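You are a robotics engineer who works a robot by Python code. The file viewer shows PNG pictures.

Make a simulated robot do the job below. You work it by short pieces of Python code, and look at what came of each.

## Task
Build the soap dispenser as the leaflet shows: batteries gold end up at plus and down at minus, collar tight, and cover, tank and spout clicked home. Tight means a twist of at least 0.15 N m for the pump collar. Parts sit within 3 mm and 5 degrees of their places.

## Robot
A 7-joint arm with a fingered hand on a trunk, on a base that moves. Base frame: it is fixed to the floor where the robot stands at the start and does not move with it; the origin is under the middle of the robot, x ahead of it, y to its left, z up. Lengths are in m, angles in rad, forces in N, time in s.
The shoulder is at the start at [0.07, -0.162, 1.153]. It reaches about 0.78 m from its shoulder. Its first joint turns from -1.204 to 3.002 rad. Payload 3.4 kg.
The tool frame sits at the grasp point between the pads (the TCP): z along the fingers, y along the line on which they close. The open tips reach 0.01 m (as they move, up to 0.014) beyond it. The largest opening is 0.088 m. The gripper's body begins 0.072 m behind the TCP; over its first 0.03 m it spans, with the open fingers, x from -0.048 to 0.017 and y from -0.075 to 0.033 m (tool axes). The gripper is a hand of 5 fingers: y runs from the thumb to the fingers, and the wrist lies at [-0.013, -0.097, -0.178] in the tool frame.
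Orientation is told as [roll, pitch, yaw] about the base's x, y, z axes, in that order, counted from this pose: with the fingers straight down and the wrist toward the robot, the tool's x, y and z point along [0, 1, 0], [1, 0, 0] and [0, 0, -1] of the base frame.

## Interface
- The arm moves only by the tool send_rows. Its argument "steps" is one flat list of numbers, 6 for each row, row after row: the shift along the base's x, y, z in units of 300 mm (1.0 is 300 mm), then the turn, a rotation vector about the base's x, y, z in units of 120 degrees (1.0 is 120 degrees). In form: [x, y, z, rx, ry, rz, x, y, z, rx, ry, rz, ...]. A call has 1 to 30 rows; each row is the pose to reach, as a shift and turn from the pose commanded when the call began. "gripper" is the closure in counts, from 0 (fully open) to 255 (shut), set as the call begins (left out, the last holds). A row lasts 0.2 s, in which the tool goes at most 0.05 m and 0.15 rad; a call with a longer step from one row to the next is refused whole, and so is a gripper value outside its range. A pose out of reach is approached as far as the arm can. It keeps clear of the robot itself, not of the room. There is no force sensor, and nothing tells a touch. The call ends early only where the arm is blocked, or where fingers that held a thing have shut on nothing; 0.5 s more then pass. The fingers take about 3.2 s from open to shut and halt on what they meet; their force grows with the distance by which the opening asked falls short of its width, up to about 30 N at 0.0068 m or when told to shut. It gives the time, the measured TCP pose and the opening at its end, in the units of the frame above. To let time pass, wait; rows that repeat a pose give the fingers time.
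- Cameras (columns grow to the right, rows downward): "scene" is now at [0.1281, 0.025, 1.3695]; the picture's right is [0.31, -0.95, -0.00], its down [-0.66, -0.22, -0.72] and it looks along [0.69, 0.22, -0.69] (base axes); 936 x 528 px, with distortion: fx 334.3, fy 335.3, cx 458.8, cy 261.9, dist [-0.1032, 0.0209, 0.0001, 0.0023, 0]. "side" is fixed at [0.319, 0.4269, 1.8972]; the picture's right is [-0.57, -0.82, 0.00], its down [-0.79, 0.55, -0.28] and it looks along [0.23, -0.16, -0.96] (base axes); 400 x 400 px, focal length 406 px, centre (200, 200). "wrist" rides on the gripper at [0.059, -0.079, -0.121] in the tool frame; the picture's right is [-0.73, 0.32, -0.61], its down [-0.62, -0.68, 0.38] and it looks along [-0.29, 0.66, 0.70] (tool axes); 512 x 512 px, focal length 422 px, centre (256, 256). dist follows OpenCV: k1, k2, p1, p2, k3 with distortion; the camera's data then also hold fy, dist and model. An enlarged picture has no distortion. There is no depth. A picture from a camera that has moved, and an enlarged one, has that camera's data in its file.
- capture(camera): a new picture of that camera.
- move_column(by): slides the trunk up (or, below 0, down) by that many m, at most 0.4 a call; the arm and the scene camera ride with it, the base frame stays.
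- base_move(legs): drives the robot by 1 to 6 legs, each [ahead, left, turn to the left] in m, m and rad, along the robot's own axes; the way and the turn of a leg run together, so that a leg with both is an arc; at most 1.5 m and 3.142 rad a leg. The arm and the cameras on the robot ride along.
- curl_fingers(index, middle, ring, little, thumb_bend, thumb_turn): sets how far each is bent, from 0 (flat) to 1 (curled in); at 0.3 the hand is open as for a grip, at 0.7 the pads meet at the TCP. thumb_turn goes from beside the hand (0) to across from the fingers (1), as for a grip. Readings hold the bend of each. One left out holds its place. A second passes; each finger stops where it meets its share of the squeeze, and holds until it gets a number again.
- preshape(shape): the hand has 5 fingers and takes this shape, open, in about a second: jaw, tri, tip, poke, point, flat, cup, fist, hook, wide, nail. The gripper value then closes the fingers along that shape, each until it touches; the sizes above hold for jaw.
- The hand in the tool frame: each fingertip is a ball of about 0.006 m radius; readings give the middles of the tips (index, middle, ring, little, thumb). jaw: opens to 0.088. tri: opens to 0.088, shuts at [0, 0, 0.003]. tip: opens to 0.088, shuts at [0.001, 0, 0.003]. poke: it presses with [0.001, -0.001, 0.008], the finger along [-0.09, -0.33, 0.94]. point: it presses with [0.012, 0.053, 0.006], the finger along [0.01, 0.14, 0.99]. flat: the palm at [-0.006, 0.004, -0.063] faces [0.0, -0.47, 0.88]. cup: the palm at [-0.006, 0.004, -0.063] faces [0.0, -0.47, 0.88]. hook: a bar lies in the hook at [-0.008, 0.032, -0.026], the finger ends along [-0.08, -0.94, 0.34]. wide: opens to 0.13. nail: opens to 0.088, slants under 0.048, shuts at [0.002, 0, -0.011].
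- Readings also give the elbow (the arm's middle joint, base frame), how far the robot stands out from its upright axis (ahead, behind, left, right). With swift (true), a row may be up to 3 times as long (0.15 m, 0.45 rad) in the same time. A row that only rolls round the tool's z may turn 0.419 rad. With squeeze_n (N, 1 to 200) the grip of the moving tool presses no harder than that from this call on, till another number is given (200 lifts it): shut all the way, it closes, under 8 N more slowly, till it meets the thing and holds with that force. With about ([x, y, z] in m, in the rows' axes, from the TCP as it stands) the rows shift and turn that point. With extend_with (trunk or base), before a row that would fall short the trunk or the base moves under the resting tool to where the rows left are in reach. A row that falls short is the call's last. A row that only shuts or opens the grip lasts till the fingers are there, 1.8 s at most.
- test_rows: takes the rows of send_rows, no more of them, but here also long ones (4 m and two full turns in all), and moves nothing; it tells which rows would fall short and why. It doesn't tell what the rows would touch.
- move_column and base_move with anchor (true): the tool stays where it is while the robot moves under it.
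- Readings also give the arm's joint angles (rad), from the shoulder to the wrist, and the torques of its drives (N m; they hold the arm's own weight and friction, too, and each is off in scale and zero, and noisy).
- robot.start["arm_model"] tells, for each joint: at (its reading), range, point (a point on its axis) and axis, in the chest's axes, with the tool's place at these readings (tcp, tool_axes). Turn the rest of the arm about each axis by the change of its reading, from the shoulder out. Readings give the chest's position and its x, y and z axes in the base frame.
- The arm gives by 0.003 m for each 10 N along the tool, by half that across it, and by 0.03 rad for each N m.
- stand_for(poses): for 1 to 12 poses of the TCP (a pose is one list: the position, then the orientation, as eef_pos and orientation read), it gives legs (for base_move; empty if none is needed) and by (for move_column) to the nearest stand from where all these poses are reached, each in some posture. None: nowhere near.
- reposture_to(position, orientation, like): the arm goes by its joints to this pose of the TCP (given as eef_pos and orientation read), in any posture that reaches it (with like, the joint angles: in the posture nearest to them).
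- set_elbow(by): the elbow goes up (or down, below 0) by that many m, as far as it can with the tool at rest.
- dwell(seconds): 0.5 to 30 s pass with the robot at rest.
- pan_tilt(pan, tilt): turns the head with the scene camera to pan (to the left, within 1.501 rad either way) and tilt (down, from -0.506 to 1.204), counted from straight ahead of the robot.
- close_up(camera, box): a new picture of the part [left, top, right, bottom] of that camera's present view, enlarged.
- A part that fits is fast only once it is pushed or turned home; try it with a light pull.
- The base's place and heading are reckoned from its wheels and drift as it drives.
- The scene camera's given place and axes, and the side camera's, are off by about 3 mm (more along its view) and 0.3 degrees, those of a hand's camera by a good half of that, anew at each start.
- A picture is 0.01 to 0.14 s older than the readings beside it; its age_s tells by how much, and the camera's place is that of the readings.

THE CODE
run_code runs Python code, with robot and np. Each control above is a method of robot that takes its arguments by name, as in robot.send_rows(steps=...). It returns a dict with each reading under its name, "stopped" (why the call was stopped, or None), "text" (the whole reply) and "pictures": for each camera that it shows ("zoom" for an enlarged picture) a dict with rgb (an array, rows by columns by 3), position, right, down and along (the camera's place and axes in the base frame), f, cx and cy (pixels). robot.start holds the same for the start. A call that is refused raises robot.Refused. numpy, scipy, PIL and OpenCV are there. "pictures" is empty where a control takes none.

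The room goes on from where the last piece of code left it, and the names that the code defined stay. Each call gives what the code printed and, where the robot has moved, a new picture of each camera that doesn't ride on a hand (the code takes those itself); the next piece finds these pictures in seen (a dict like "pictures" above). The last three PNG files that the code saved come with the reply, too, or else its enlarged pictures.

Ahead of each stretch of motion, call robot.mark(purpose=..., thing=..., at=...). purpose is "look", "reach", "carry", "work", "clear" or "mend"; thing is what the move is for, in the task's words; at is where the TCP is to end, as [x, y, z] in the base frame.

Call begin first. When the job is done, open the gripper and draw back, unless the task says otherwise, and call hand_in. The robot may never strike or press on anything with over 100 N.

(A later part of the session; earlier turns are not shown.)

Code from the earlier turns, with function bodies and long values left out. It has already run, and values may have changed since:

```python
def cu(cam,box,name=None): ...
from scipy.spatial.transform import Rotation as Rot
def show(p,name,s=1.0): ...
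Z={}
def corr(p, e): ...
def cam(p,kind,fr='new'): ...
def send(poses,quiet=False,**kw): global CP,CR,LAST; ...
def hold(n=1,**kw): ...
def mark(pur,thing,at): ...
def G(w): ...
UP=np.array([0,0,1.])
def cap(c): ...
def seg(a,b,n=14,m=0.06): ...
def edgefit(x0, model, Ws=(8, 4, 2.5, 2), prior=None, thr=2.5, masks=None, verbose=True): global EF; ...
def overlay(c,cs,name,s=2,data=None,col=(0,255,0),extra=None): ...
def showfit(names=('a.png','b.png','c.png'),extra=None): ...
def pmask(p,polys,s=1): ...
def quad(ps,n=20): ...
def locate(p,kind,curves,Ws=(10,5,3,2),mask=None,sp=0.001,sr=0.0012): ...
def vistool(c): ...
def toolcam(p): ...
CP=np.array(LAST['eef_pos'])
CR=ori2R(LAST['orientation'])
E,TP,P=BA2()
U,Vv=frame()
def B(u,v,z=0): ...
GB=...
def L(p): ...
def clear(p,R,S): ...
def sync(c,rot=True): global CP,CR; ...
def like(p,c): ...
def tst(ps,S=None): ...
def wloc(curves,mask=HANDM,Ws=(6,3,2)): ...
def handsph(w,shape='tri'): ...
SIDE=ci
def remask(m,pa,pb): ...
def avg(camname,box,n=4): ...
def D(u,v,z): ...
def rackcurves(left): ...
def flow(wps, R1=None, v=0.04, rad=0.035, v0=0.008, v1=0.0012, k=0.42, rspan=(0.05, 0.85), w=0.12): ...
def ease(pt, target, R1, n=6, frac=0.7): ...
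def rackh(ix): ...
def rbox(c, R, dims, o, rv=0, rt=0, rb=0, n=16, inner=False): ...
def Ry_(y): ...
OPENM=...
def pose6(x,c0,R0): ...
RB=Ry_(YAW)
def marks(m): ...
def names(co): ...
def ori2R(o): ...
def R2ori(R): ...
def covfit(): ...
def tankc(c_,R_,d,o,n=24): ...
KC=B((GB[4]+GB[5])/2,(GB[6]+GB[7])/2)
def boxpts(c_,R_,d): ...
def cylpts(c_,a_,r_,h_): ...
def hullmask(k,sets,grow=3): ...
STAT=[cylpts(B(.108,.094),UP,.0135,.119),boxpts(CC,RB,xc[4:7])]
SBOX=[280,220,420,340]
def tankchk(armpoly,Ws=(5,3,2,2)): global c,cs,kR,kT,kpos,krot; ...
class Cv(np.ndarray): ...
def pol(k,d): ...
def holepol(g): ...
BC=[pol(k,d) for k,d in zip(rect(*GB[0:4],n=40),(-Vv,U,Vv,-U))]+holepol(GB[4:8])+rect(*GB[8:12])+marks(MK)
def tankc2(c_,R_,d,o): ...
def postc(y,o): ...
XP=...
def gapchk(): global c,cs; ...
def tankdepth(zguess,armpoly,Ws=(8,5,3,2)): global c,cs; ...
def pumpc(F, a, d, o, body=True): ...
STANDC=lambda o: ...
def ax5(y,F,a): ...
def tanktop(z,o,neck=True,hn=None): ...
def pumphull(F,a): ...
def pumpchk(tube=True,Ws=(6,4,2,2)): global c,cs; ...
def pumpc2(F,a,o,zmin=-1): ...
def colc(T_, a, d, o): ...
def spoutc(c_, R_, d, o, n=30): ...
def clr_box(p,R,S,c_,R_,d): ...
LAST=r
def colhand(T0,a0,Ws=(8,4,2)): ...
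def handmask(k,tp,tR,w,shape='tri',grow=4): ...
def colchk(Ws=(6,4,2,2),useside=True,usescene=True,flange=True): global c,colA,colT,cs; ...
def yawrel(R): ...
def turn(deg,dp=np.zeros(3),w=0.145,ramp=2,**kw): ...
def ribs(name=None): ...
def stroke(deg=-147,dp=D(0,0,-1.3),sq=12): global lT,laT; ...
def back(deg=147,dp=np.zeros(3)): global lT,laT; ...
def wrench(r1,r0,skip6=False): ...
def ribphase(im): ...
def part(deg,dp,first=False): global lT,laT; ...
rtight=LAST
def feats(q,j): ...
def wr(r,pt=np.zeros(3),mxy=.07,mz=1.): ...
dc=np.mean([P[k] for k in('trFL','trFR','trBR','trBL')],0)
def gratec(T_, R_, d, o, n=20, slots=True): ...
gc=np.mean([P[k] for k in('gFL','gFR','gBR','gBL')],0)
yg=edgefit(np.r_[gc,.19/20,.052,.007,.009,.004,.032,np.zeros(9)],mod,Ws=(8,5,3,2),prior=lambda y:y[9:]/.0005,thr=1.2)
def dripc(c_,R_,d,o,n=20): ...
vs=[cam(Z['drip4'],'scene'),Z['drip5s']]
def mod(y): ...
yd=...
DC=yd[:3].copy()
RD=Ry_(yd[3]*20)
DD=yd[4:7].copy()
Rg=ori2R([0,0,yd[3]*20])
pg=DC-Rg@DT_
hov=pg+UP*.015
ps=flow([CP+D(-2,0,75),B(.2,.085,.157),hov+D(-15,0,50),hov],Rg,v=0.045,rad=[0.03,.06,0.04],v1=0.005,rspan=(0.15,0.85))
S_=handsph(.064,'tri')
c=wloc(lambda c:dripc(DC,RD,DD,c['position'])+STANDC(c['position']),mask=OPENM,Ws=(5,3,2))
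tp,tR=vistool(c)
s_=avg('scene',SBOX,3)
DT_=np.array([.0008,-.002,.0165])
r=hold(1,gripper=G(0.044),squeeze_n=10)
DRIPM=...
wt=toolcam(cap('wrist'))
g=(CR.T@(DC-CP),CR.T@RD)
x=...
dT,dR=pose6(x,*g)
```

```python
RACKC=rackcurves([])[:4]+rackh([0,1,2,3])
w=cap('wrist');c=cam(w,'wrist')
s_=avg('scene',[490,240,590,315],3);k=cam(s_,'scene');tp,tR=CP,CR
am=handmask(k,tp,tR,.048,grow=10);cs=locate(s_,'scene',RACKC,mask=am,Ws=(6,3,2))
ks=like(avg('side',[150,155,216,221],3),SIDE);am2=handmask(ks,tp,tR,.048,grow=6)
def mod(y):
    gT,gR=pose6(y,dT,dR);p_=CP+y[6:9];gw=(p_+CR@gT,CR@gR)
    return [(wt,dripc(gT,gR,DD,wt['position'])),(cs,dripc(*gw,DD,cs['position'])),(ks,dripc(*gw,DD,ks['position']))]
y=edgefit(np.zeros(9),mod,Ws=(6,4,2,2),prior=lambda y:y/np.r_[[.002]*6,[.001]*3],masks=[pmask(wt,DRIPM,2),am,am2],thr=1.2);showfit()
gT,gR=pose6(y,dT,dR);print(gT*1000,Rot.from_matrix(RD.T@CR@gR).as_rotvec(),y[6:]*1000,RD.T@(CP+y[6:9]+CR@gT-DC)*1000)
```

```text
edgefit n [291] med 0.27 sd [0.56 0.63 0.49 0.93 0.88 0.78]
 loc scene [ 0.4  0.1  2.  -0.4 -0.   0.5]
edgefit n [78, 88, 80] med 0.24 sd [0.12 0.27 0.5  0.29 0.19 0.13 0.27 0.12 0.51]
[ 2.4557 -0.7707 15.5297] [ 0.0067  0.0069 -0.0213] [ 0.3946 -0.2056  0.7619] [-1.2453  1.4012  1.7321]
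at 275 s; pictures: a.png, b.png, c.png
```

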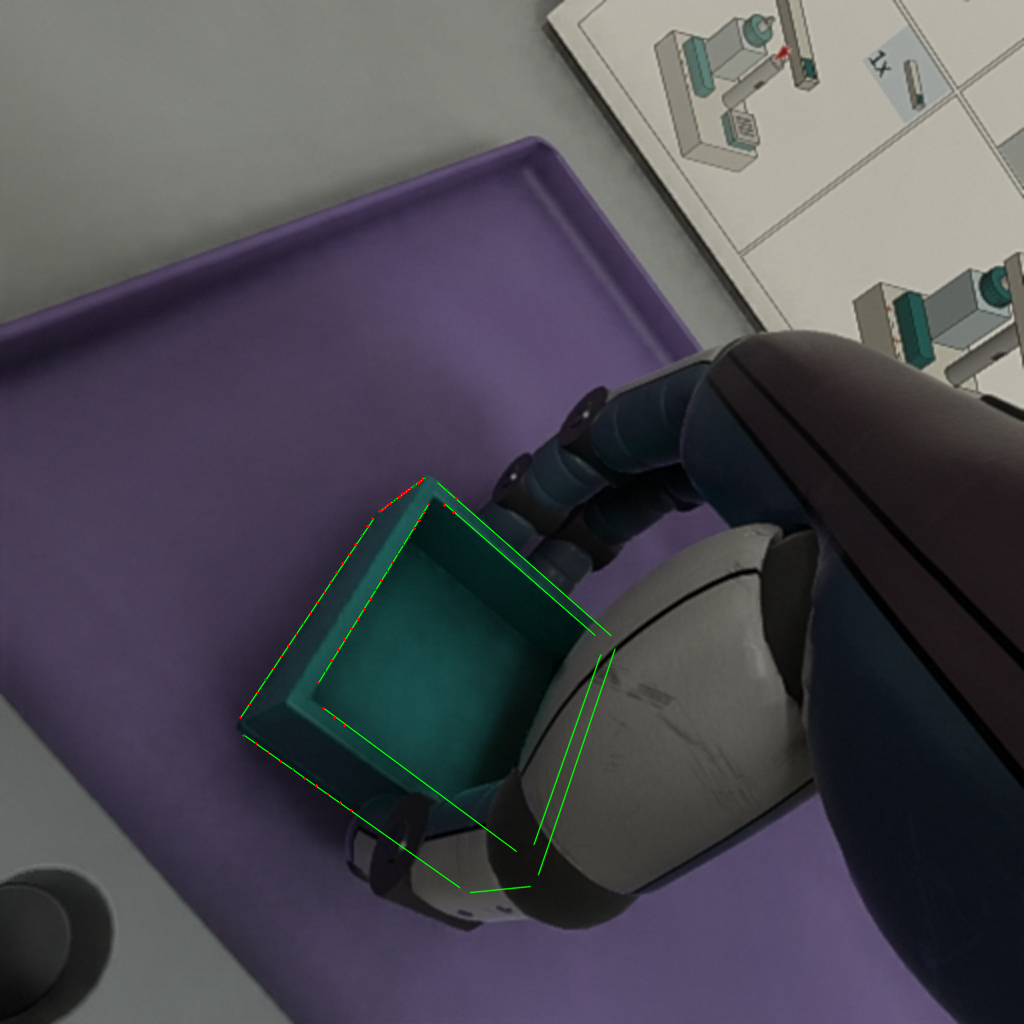

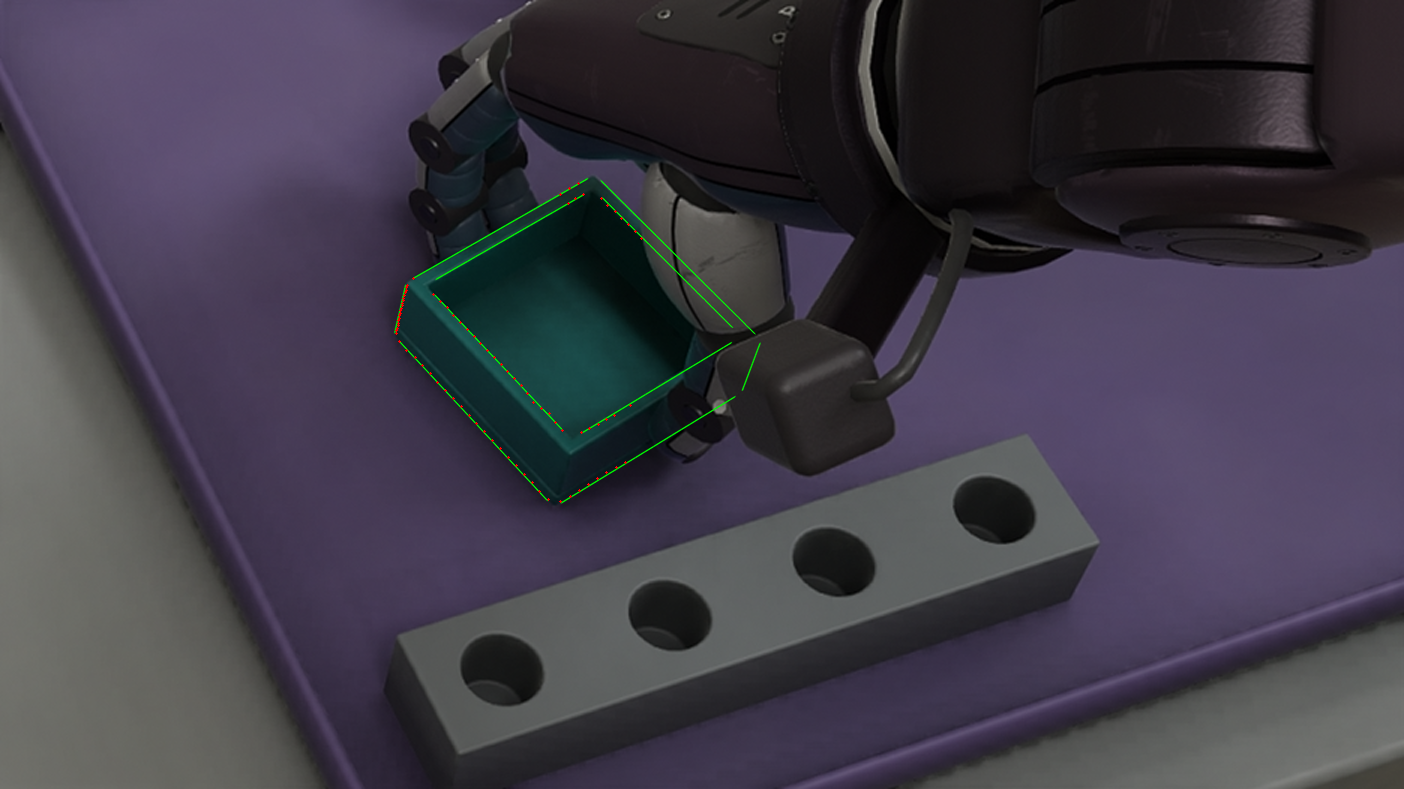

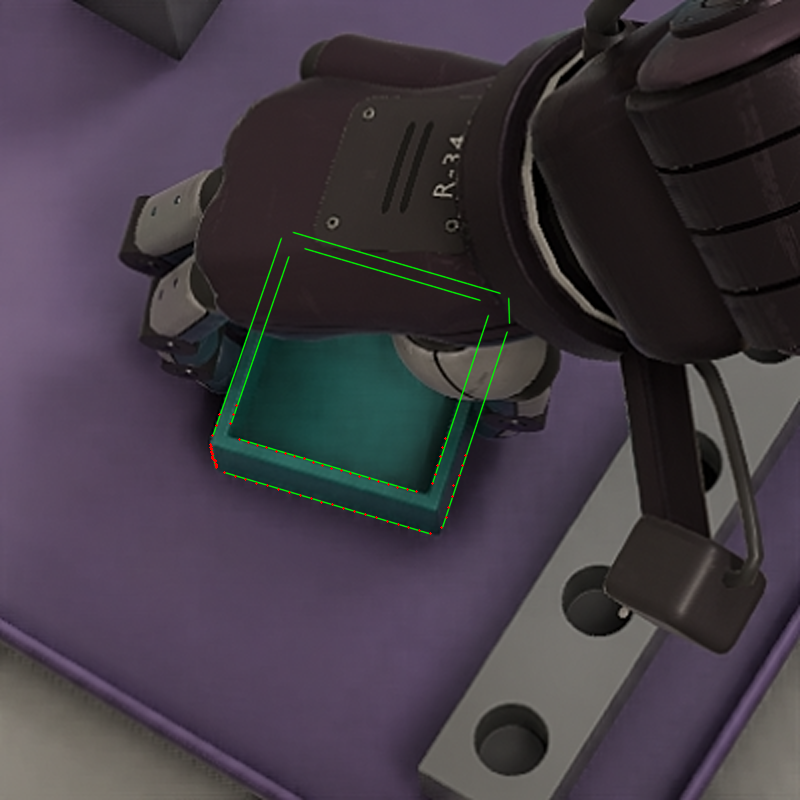

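```python
dT,dR=gT+np.array([0,0,.0005]),gR
HC_=B((GB[8]+GB[9])/2,(GB[10]+GB[11])/2)
R1=RB@dR.T;off=-R1@dT;p1=HC_+UP*.007+off-np.array([.0003,.0008,0])
ps=flow([CP+D(-3,0,75),p1+UP*.028+D(8,0,0),p1],R1,v=0.04,v0=0.005,rad=[0.045,0.03],v1=0.003,rspan=(0.12,0.8))
tst(ps,handsph(.048,'tri'));print([L(p+R@dT).round(0).tolist() for p,R in ps])
mark('carry','drip tray',HC_-UP*.008+off)
r=send(ps);print(r['fingertips'])
w=cap('wrist');show(w,'a.png',2);show(cu('scene',[350,235,450,315]),'b.png',1.4);show(cu('side',[65,225,135,295]),'c.png',2)
```

```text
17 every row is in reach [(13.5, 9), (12.2, 9), (27.9, 51)]
[[437.0, 40.0, -33.0], [437.0, 40.0, -25.0], [436.0, 40.0, -12.0], [434.0, 40.0, 8.0], [414.0, 44.0, 33.0], [375.0, 52.0, 37.0], [336.0, 60.0, 36.0], [297.0, 68.0, 36.0], [257.0, 76.0, 36.0], [218.0, 84.0, 35.0], [191.0, 90.0, 34.0], [177.0, 92.0, 26.0], [171.0, 93.0, 19.0], [169.0, 93.0, 14.0], [168.0, 93.0, 11.0], [167.0, 93.0, 8.0], [167.0, 93.0, 7.0]]
t 278.5 cmd [0.5692 0.5624 0.9138] err mm [0.6 0.8 1.2] rot [ 0.006  0.002 -0.001] w 0.0465 tq [12.46, -0.51, 4.41, 0.55, -0.56, 0.03, 0.03]
[[0.0075, 0.0301, 0.0034], [-0.0068, 0.0296, 0.0035], [-0.0206, -0.0046, -0.0556], [-0.031, -0.004, -0.0587], [0.001, -0.0306, 0.0021]]
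at 279 s; pictures: scene, side, a.png, b.png, c.png
```

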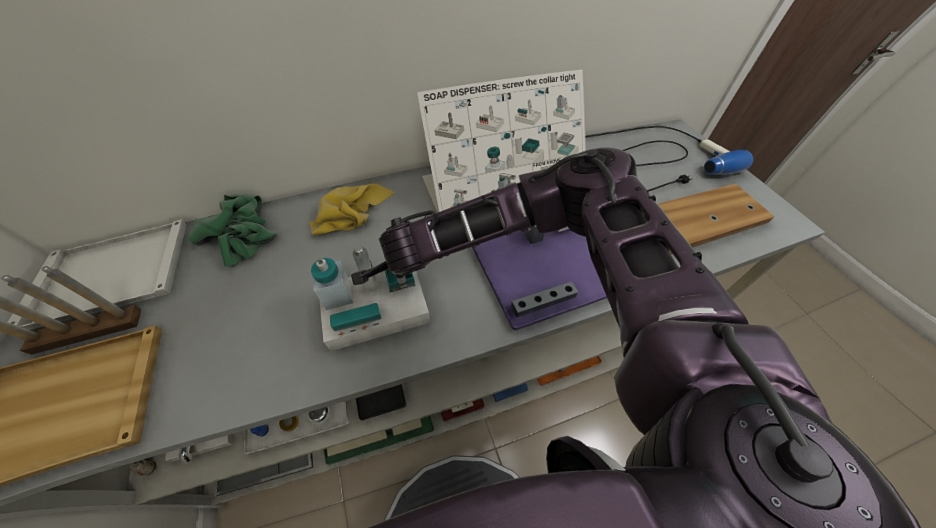

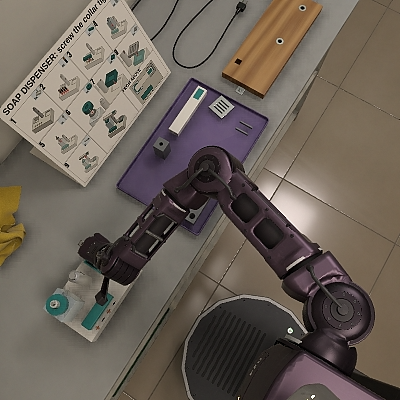

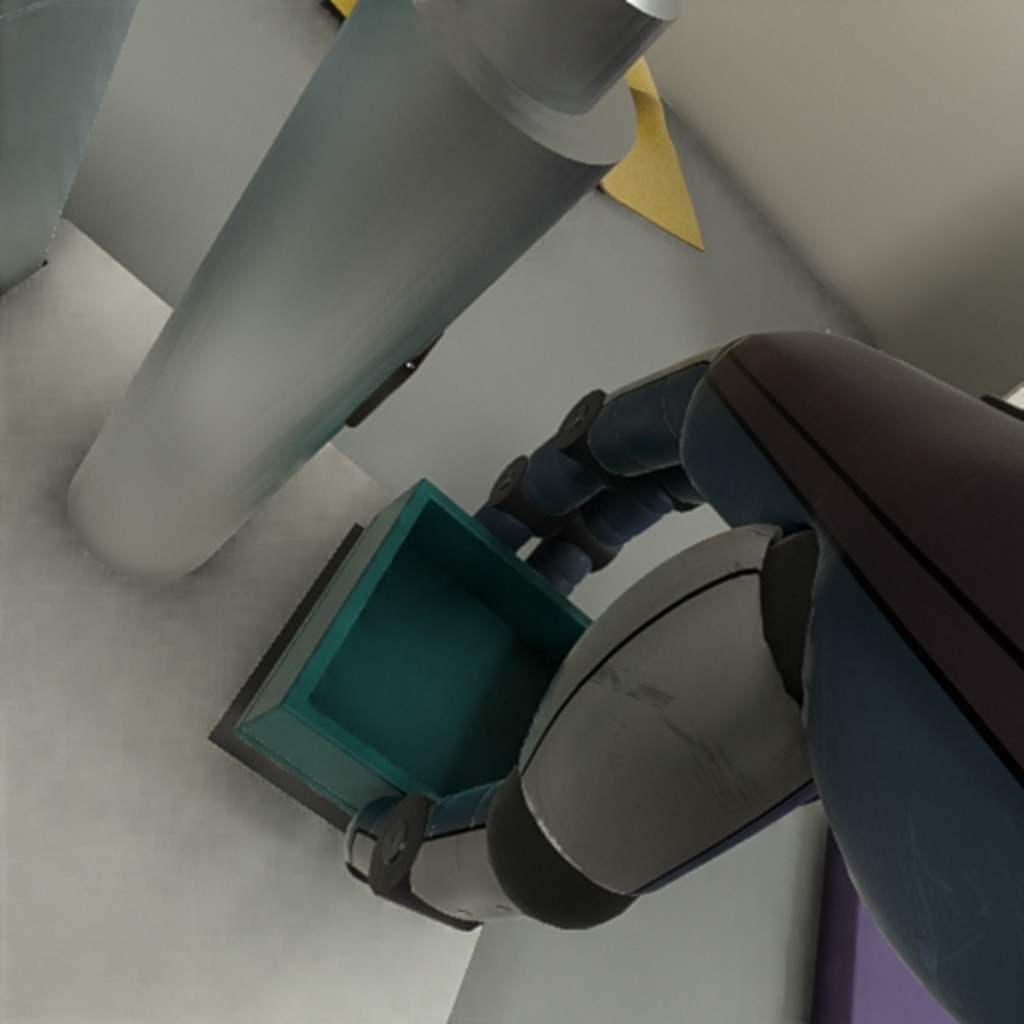

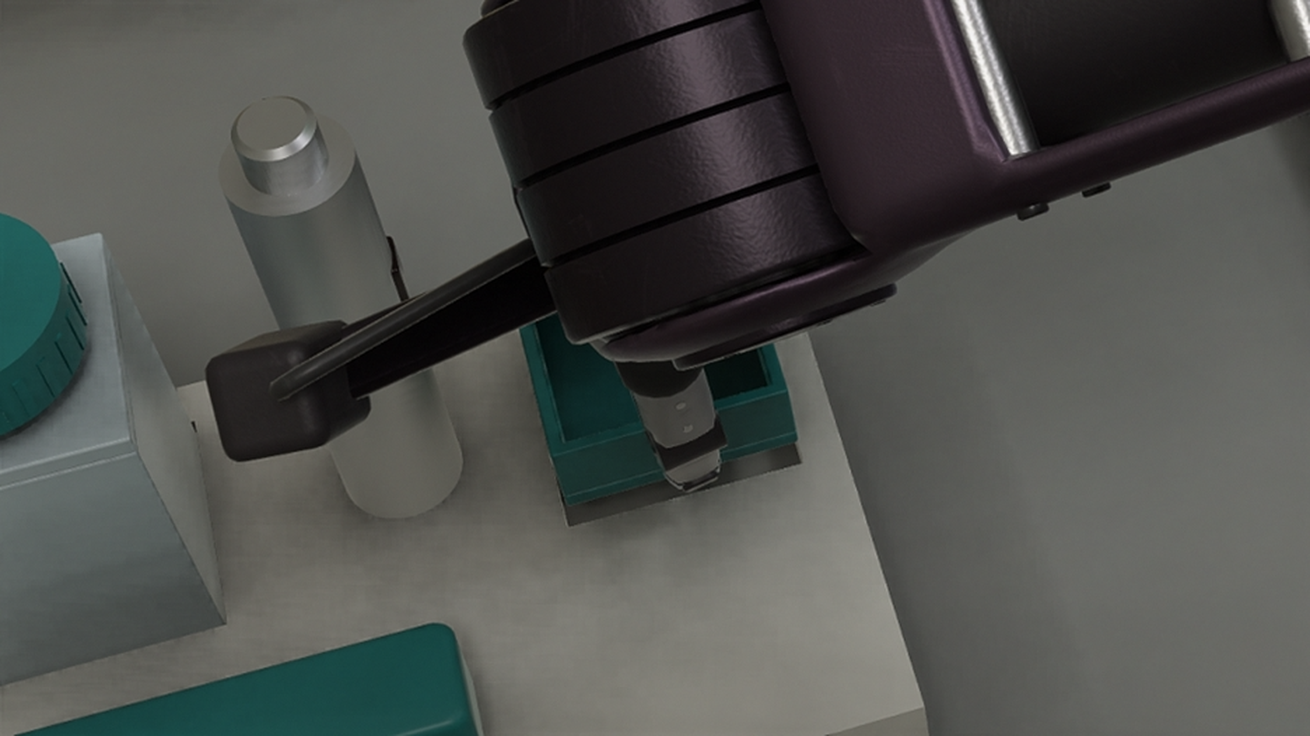

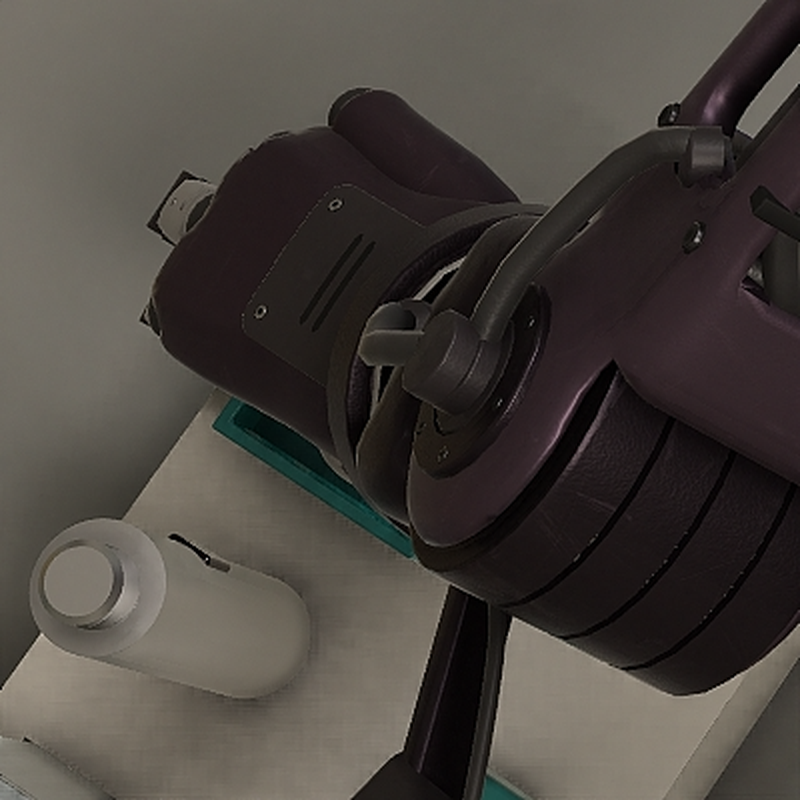

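```python
def teal(k):
    q=dict(k);a=k['rgb'].astype(float);t=np.clip(((a[...,1]+a[...,2])/2-a[...,0]+6)*5,0,255);q['rgb']=np.repeat((t*t/255)[...,None],3,2).astype(np.uint8);return q
HP2=holepol(GB[8:12]);DBOX=[350,235,450,315]
DRIPM=[[(325,900),(335,815),(400,780),(490,775),(520,730),(590,622),(480,505),(485,470),(600,380),(740,320),(850,330),(1024,390),(1024,1024),(930,1024),(800,820),(600,950),(420,950)]]
def locdrip(armpoly,hulls,extra_w=None,extra_s=None):
    global c,cs
    w=cap('wrist');c_=cam(w,'wrist');hm=pmask(w,DRIPM,2)
    cv=[pol(seg(B(.069,GB[3]),B(.091,GB[3]),12),Vv),pol(seg(B(.128,GB[3]),B(.134,GB[3]),6),Vv),pol(seg(B(GB[1],.02),B(GB[1],.06),20),U)]+postc(XP,c_['position'])[:3]+(extra_w or [])
    c=locate(w,'wrist',cv,mask=hm,Ws=(6,4,2,2))
    s_=avg('scene',DBOX,3);k=cam(s_,'scene');sm=pmask(s_,armpoly,1.4)
    cs=locate(s_,'scene',[BC[0],pol(seg(B(GB[1],.0),B(GB[1],.1),30),U)]+postc(XP,k['position'])+(extra_s or []),mask=sm,Ws=(6,3,2))
    return w,hm,s_,sm
def dripchk(armpoly,Ws=(10,6,3,2)):
    w,hm,s_,sm=locdrip(armpoly,None,[HP2[0],HP2[3]],[HP2[0]])
    wz=like(avg('wrist',[90,220,310,440],3),c);tp,tR=vistool(c);g=(tp+tR@dT,tR@dR)
    print('pred',L(g[0])-L(HC_),Rot.from_matrix(RB.T@g[1]).as_rotvec())
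    tw,ts=teal(wz),teal(cs)
    def mod(y):
        g1=pose6(y,*g);d=DD+[0,y[6],0];o=[]
        for k,kt in((wz,tw),(cs,ts)):
            cv=dripc(*g1,d,k['position']);o+=[(k,cv[-4:]),(kt,cv[:-4])]
        return o
    mw=remask(hm,w,wz)
    y=edgefit(np.zeros(7),mod,Ws=Ws,prior=lambda y:y/np.r_[[.001]*6,.0003],masks=[mw,mw,sm,sm],thr=1.2)
    g1=pose6(y,*g);print('fit',L(g1[0])-L(HC_),Rot.from_matrix(RB.T@g1[1]).as_rotvec(),y[6]*1000)
    for k,n_,s in((wz,'a.png',2),(cs,'b.png',1.5)): overlay(k,dripc(*g1,DD+[0,y[6],0],k['position']),n_,s,extra=HP2)
    return tR.T@(g1[0]-tp),tR.T@g1[1]
ARM3=[[(200,360),(350,310),(520,235),(455,0),(1310,0),(1310,140),(905,270),(900,310),(715,370),(735,450),(725,500),(670,505),(615,375),(555,325),(375,400),(375,430),(230,470)]]
d1,R1_=dripchk(ARM3);print(d1*1000)
```

```text
edgefit n [105] med 0.2 sd [0.11 0.14 0.15 1.   0.85 0.84]
 loc wrist [-0.9 -0.2 -0.   0.6  0.1  0. ]
edgefit n [145] med 0.22 sd [0.58 0.53 0.41 0.78 0.86 0.71]
 loc scene [-0.1  0.3 -0.1  0.1  0.1 -0.4]
pred [0.5456 0.3864 6.67  ] [ 0.0002  0.007  -0.0011]
edgefit n [47, 64, 27, 70] med 0.24 sd [0.11 0.05 0.22 0.12 0.12 0.06 0.13]
fit [ 0.5618 -0.4516  7.5896] [-0.013  -0.0095  0.0032] -0.08896862442855955
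[ 2.4566 -1.6149 15.1156]
at 279 s; pictures: a.png, b.png
```

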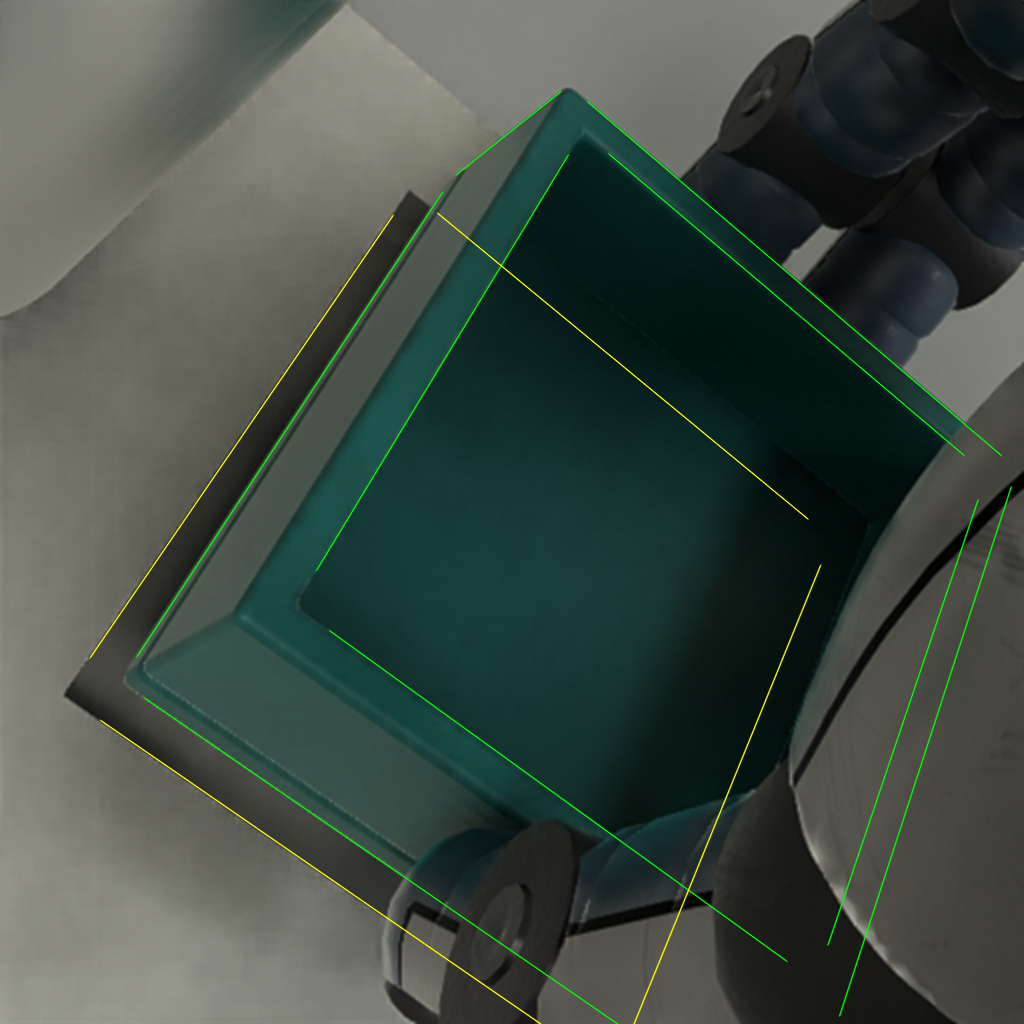

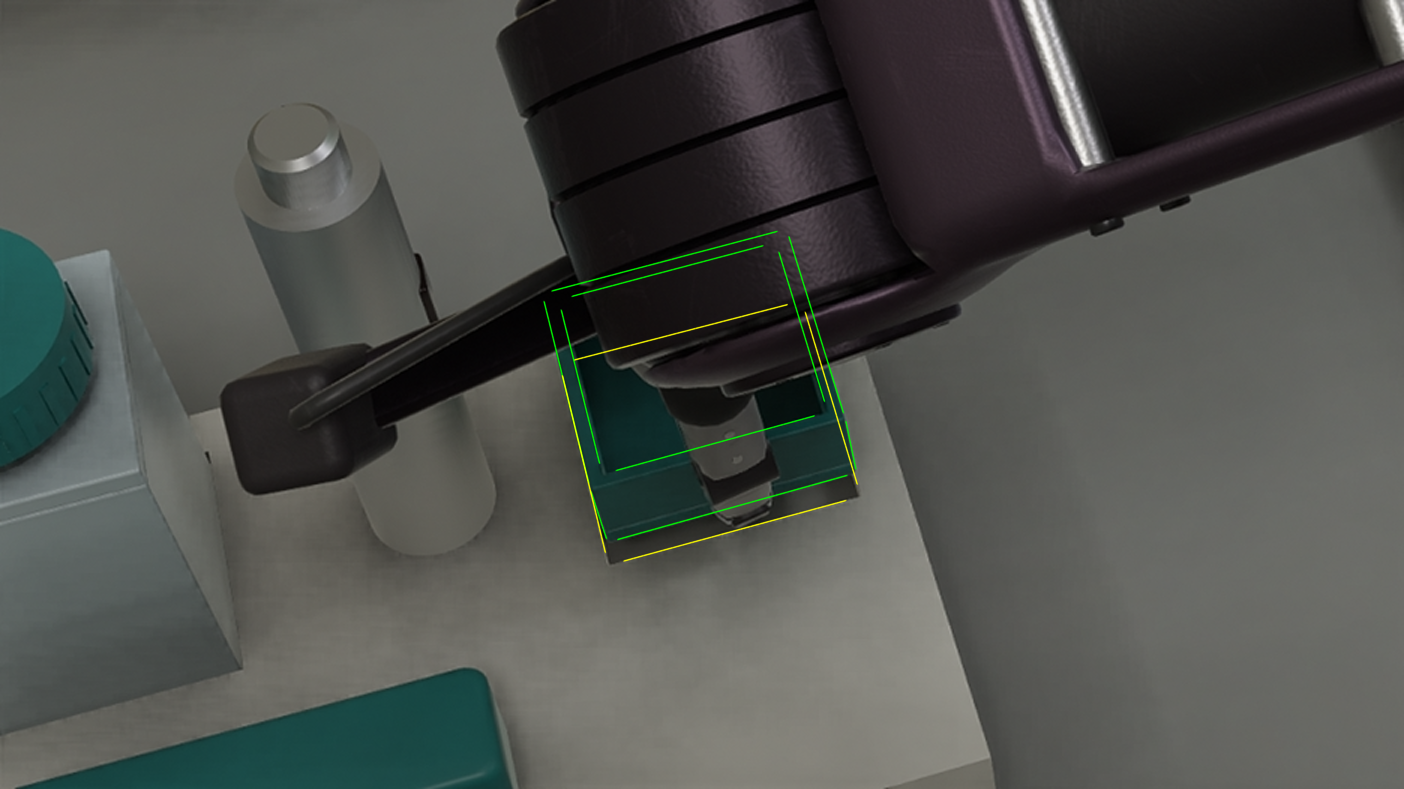

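```python
dT,dR=d1,R1_;sync(c)
r=send([(CP+D(-.35*s,.3*s,-d),CR) for s,d in [(.3,1.2),(.65,2.8),(.9,4.2),(1,5.2),(1,5.7)]])
ARM3=[[(200,370),(350,320),(520,245),(455,0),(1310,0),(1310,170),(910,295),(905,335),(720,395),(740,470),(730,520),(670,525),(615,395),(555,350),(380,425),(380,455),(230,495)]]
d1,R1_=dripchk(ARM3,Ws=(5,3,2));print(d1*1000)
```

```text
sync mm [ 0.9  0.3 -0.3] [ 0.0065  0.0026 -0.0011]
t 279.8 cmd [0.5702 0.5632 0.9077] err mm [-1.4  0.   1.4] rot [ 0.     0.002 -0.   ] w 0.0465 tq [12.13, 0.02, 4.3, 0.5, -0.55, 0.07, 0.0]
edgefit n [105] med 0.23 sd [0.11 0.14 0.14 1.   0.88 0.85]
 loc wrist [ 1.  -0.4 -0.5  0.1  1.  -0.4]
edgefit n [142] med 0.21 sd [0.58 0.54 0.43 0.79 0.86 0.73]
 loc scene [-0.1  0.2 -0.1 -0.  -0.  -0.5]
pred [-0.2832 -0.7874  2.71  ] [-0.0122 -0.0094  0.0034]
edgefit n [47, 64, 23, 68] med 0.25 sd [0.11 0.05 0.23 0.12 0.12 0.07 0.13]
fit [-0.1872 -0.7925  2.8402] [-0.0125 -0.0129  0.0031] -0.1779333745287561
[ 2.3608 -1.6227 14.9854]
at 280 s; pictures: scene, side, a.png, b.png
```

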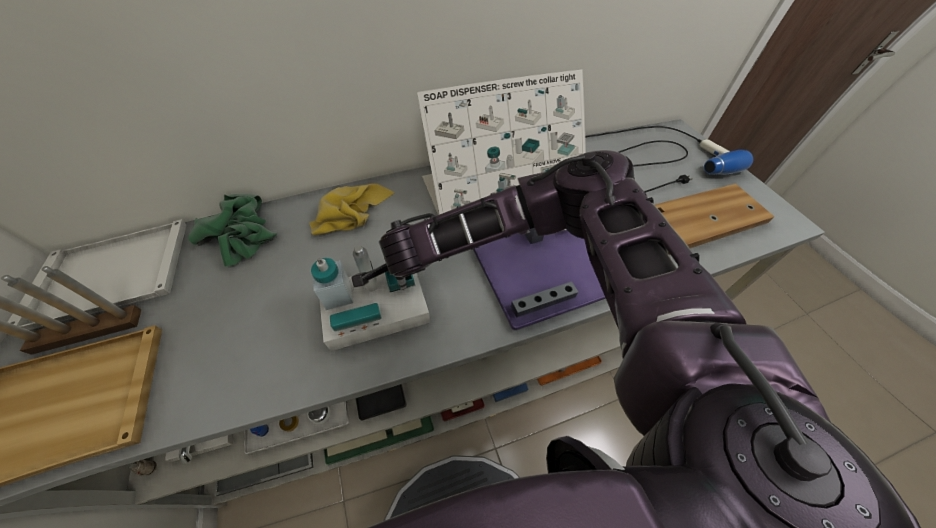

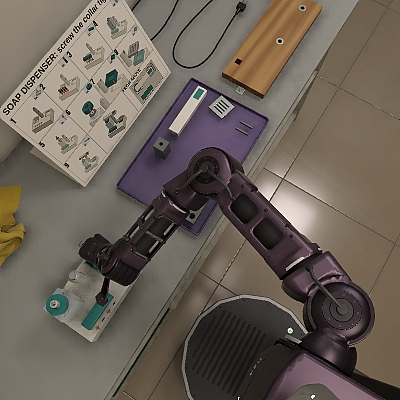

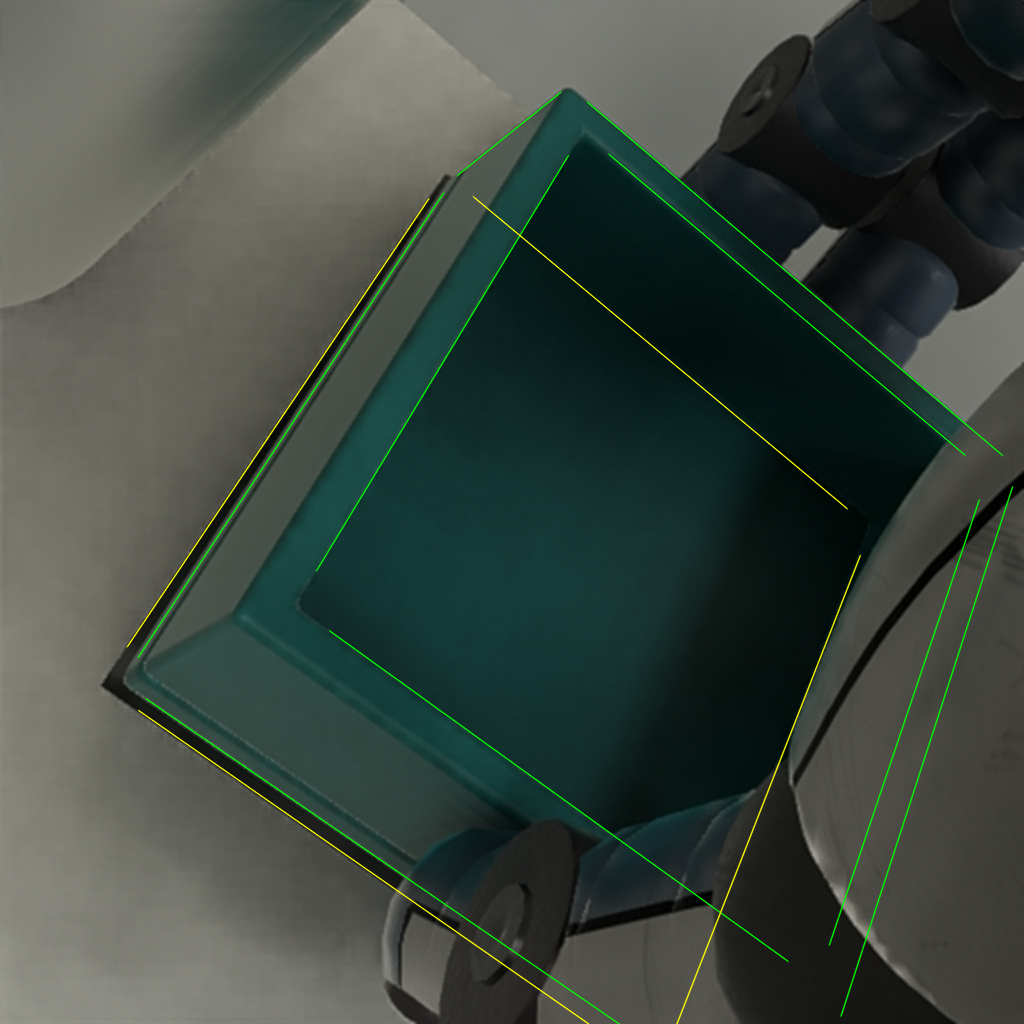

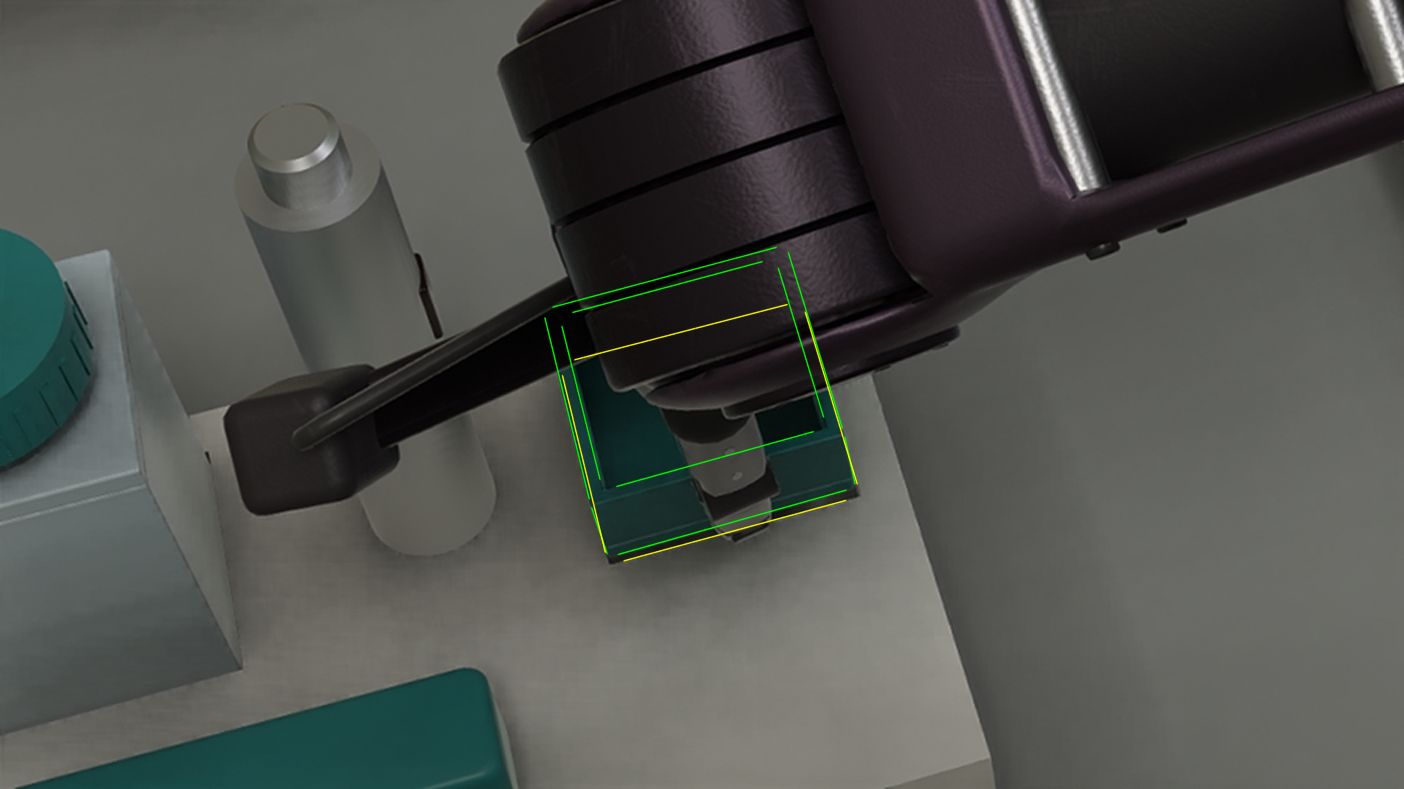

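```python
dT,dR=d1,R1_;sync(c);rfree=LAST
r=send([(CP+D(.15*s,.7*s,-d),CR) for s,d in [(.35,.3),(.7,.8),(.95,1.4),(1,2.2),(1,3.2),(1,4.3),(1,5.3)]]);print(wr(r))
ARM3=[[(200,380),(350,330),(520,255),(455,0),(1310,0),(1310,190),(910,315),(905,355),(720,415),(740,490),(730,535),(670,540),(615,410),(555,370),(380,445),(380,475),(230,515)]]
d1,R1_=dripchk(ARM3,Ws=(5,3,2));print(d1*1000)
show(avg('wrist',[90,220,310,440],2),'c.png',2)
```

```text
sync mm [-0.8  0.2  0.8] [ 0.0004 -0.0007  0.0002]
t 281.4 cmd [0.5701 0.5635 0.9033] err mm [0.4 0.4 1.1] rot [-0.002  0.002 -0.   ] w 0.0463 tq [12.65, -0.47, 4.37, 0.5, -0.65, 0.0, 0.03]
(array([ 0.34, -1.13,  0.52, -0.02,  0.01,  0.01]), np.float64(0.053))
edgefit n [96] med 0.07 sd [0.12 0.14 0.14 1.02 0.91 0.86]
 loc wrist [ 0.3  0.   1.3  0.4  0.5 -0. ]
edgefit n [134] med 0.07 sd [0.59 0.54 0.43 0.79 0.87 0.73]
 loc scene [-0.   0.2 -0.2 -0.1 -0.  -0.4]
pred [ 0.0804  0.3236 -2.4734] [-0.013  -0.0128  0.0028]
edgefit n [47, 65, 21, 65] med 0.24 sd [0.13 0.05 0.28 0.13 0.13 0.06 0.17]
fit [ 0.0545  0.1557 -2.5671] [-0.013  -0.0154  0.0005] -0.12595073636844467
[ 2.39   -1.7894 15.0801]
at 281 s; pictures: scene, side, a.png, b.png, c.png
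```

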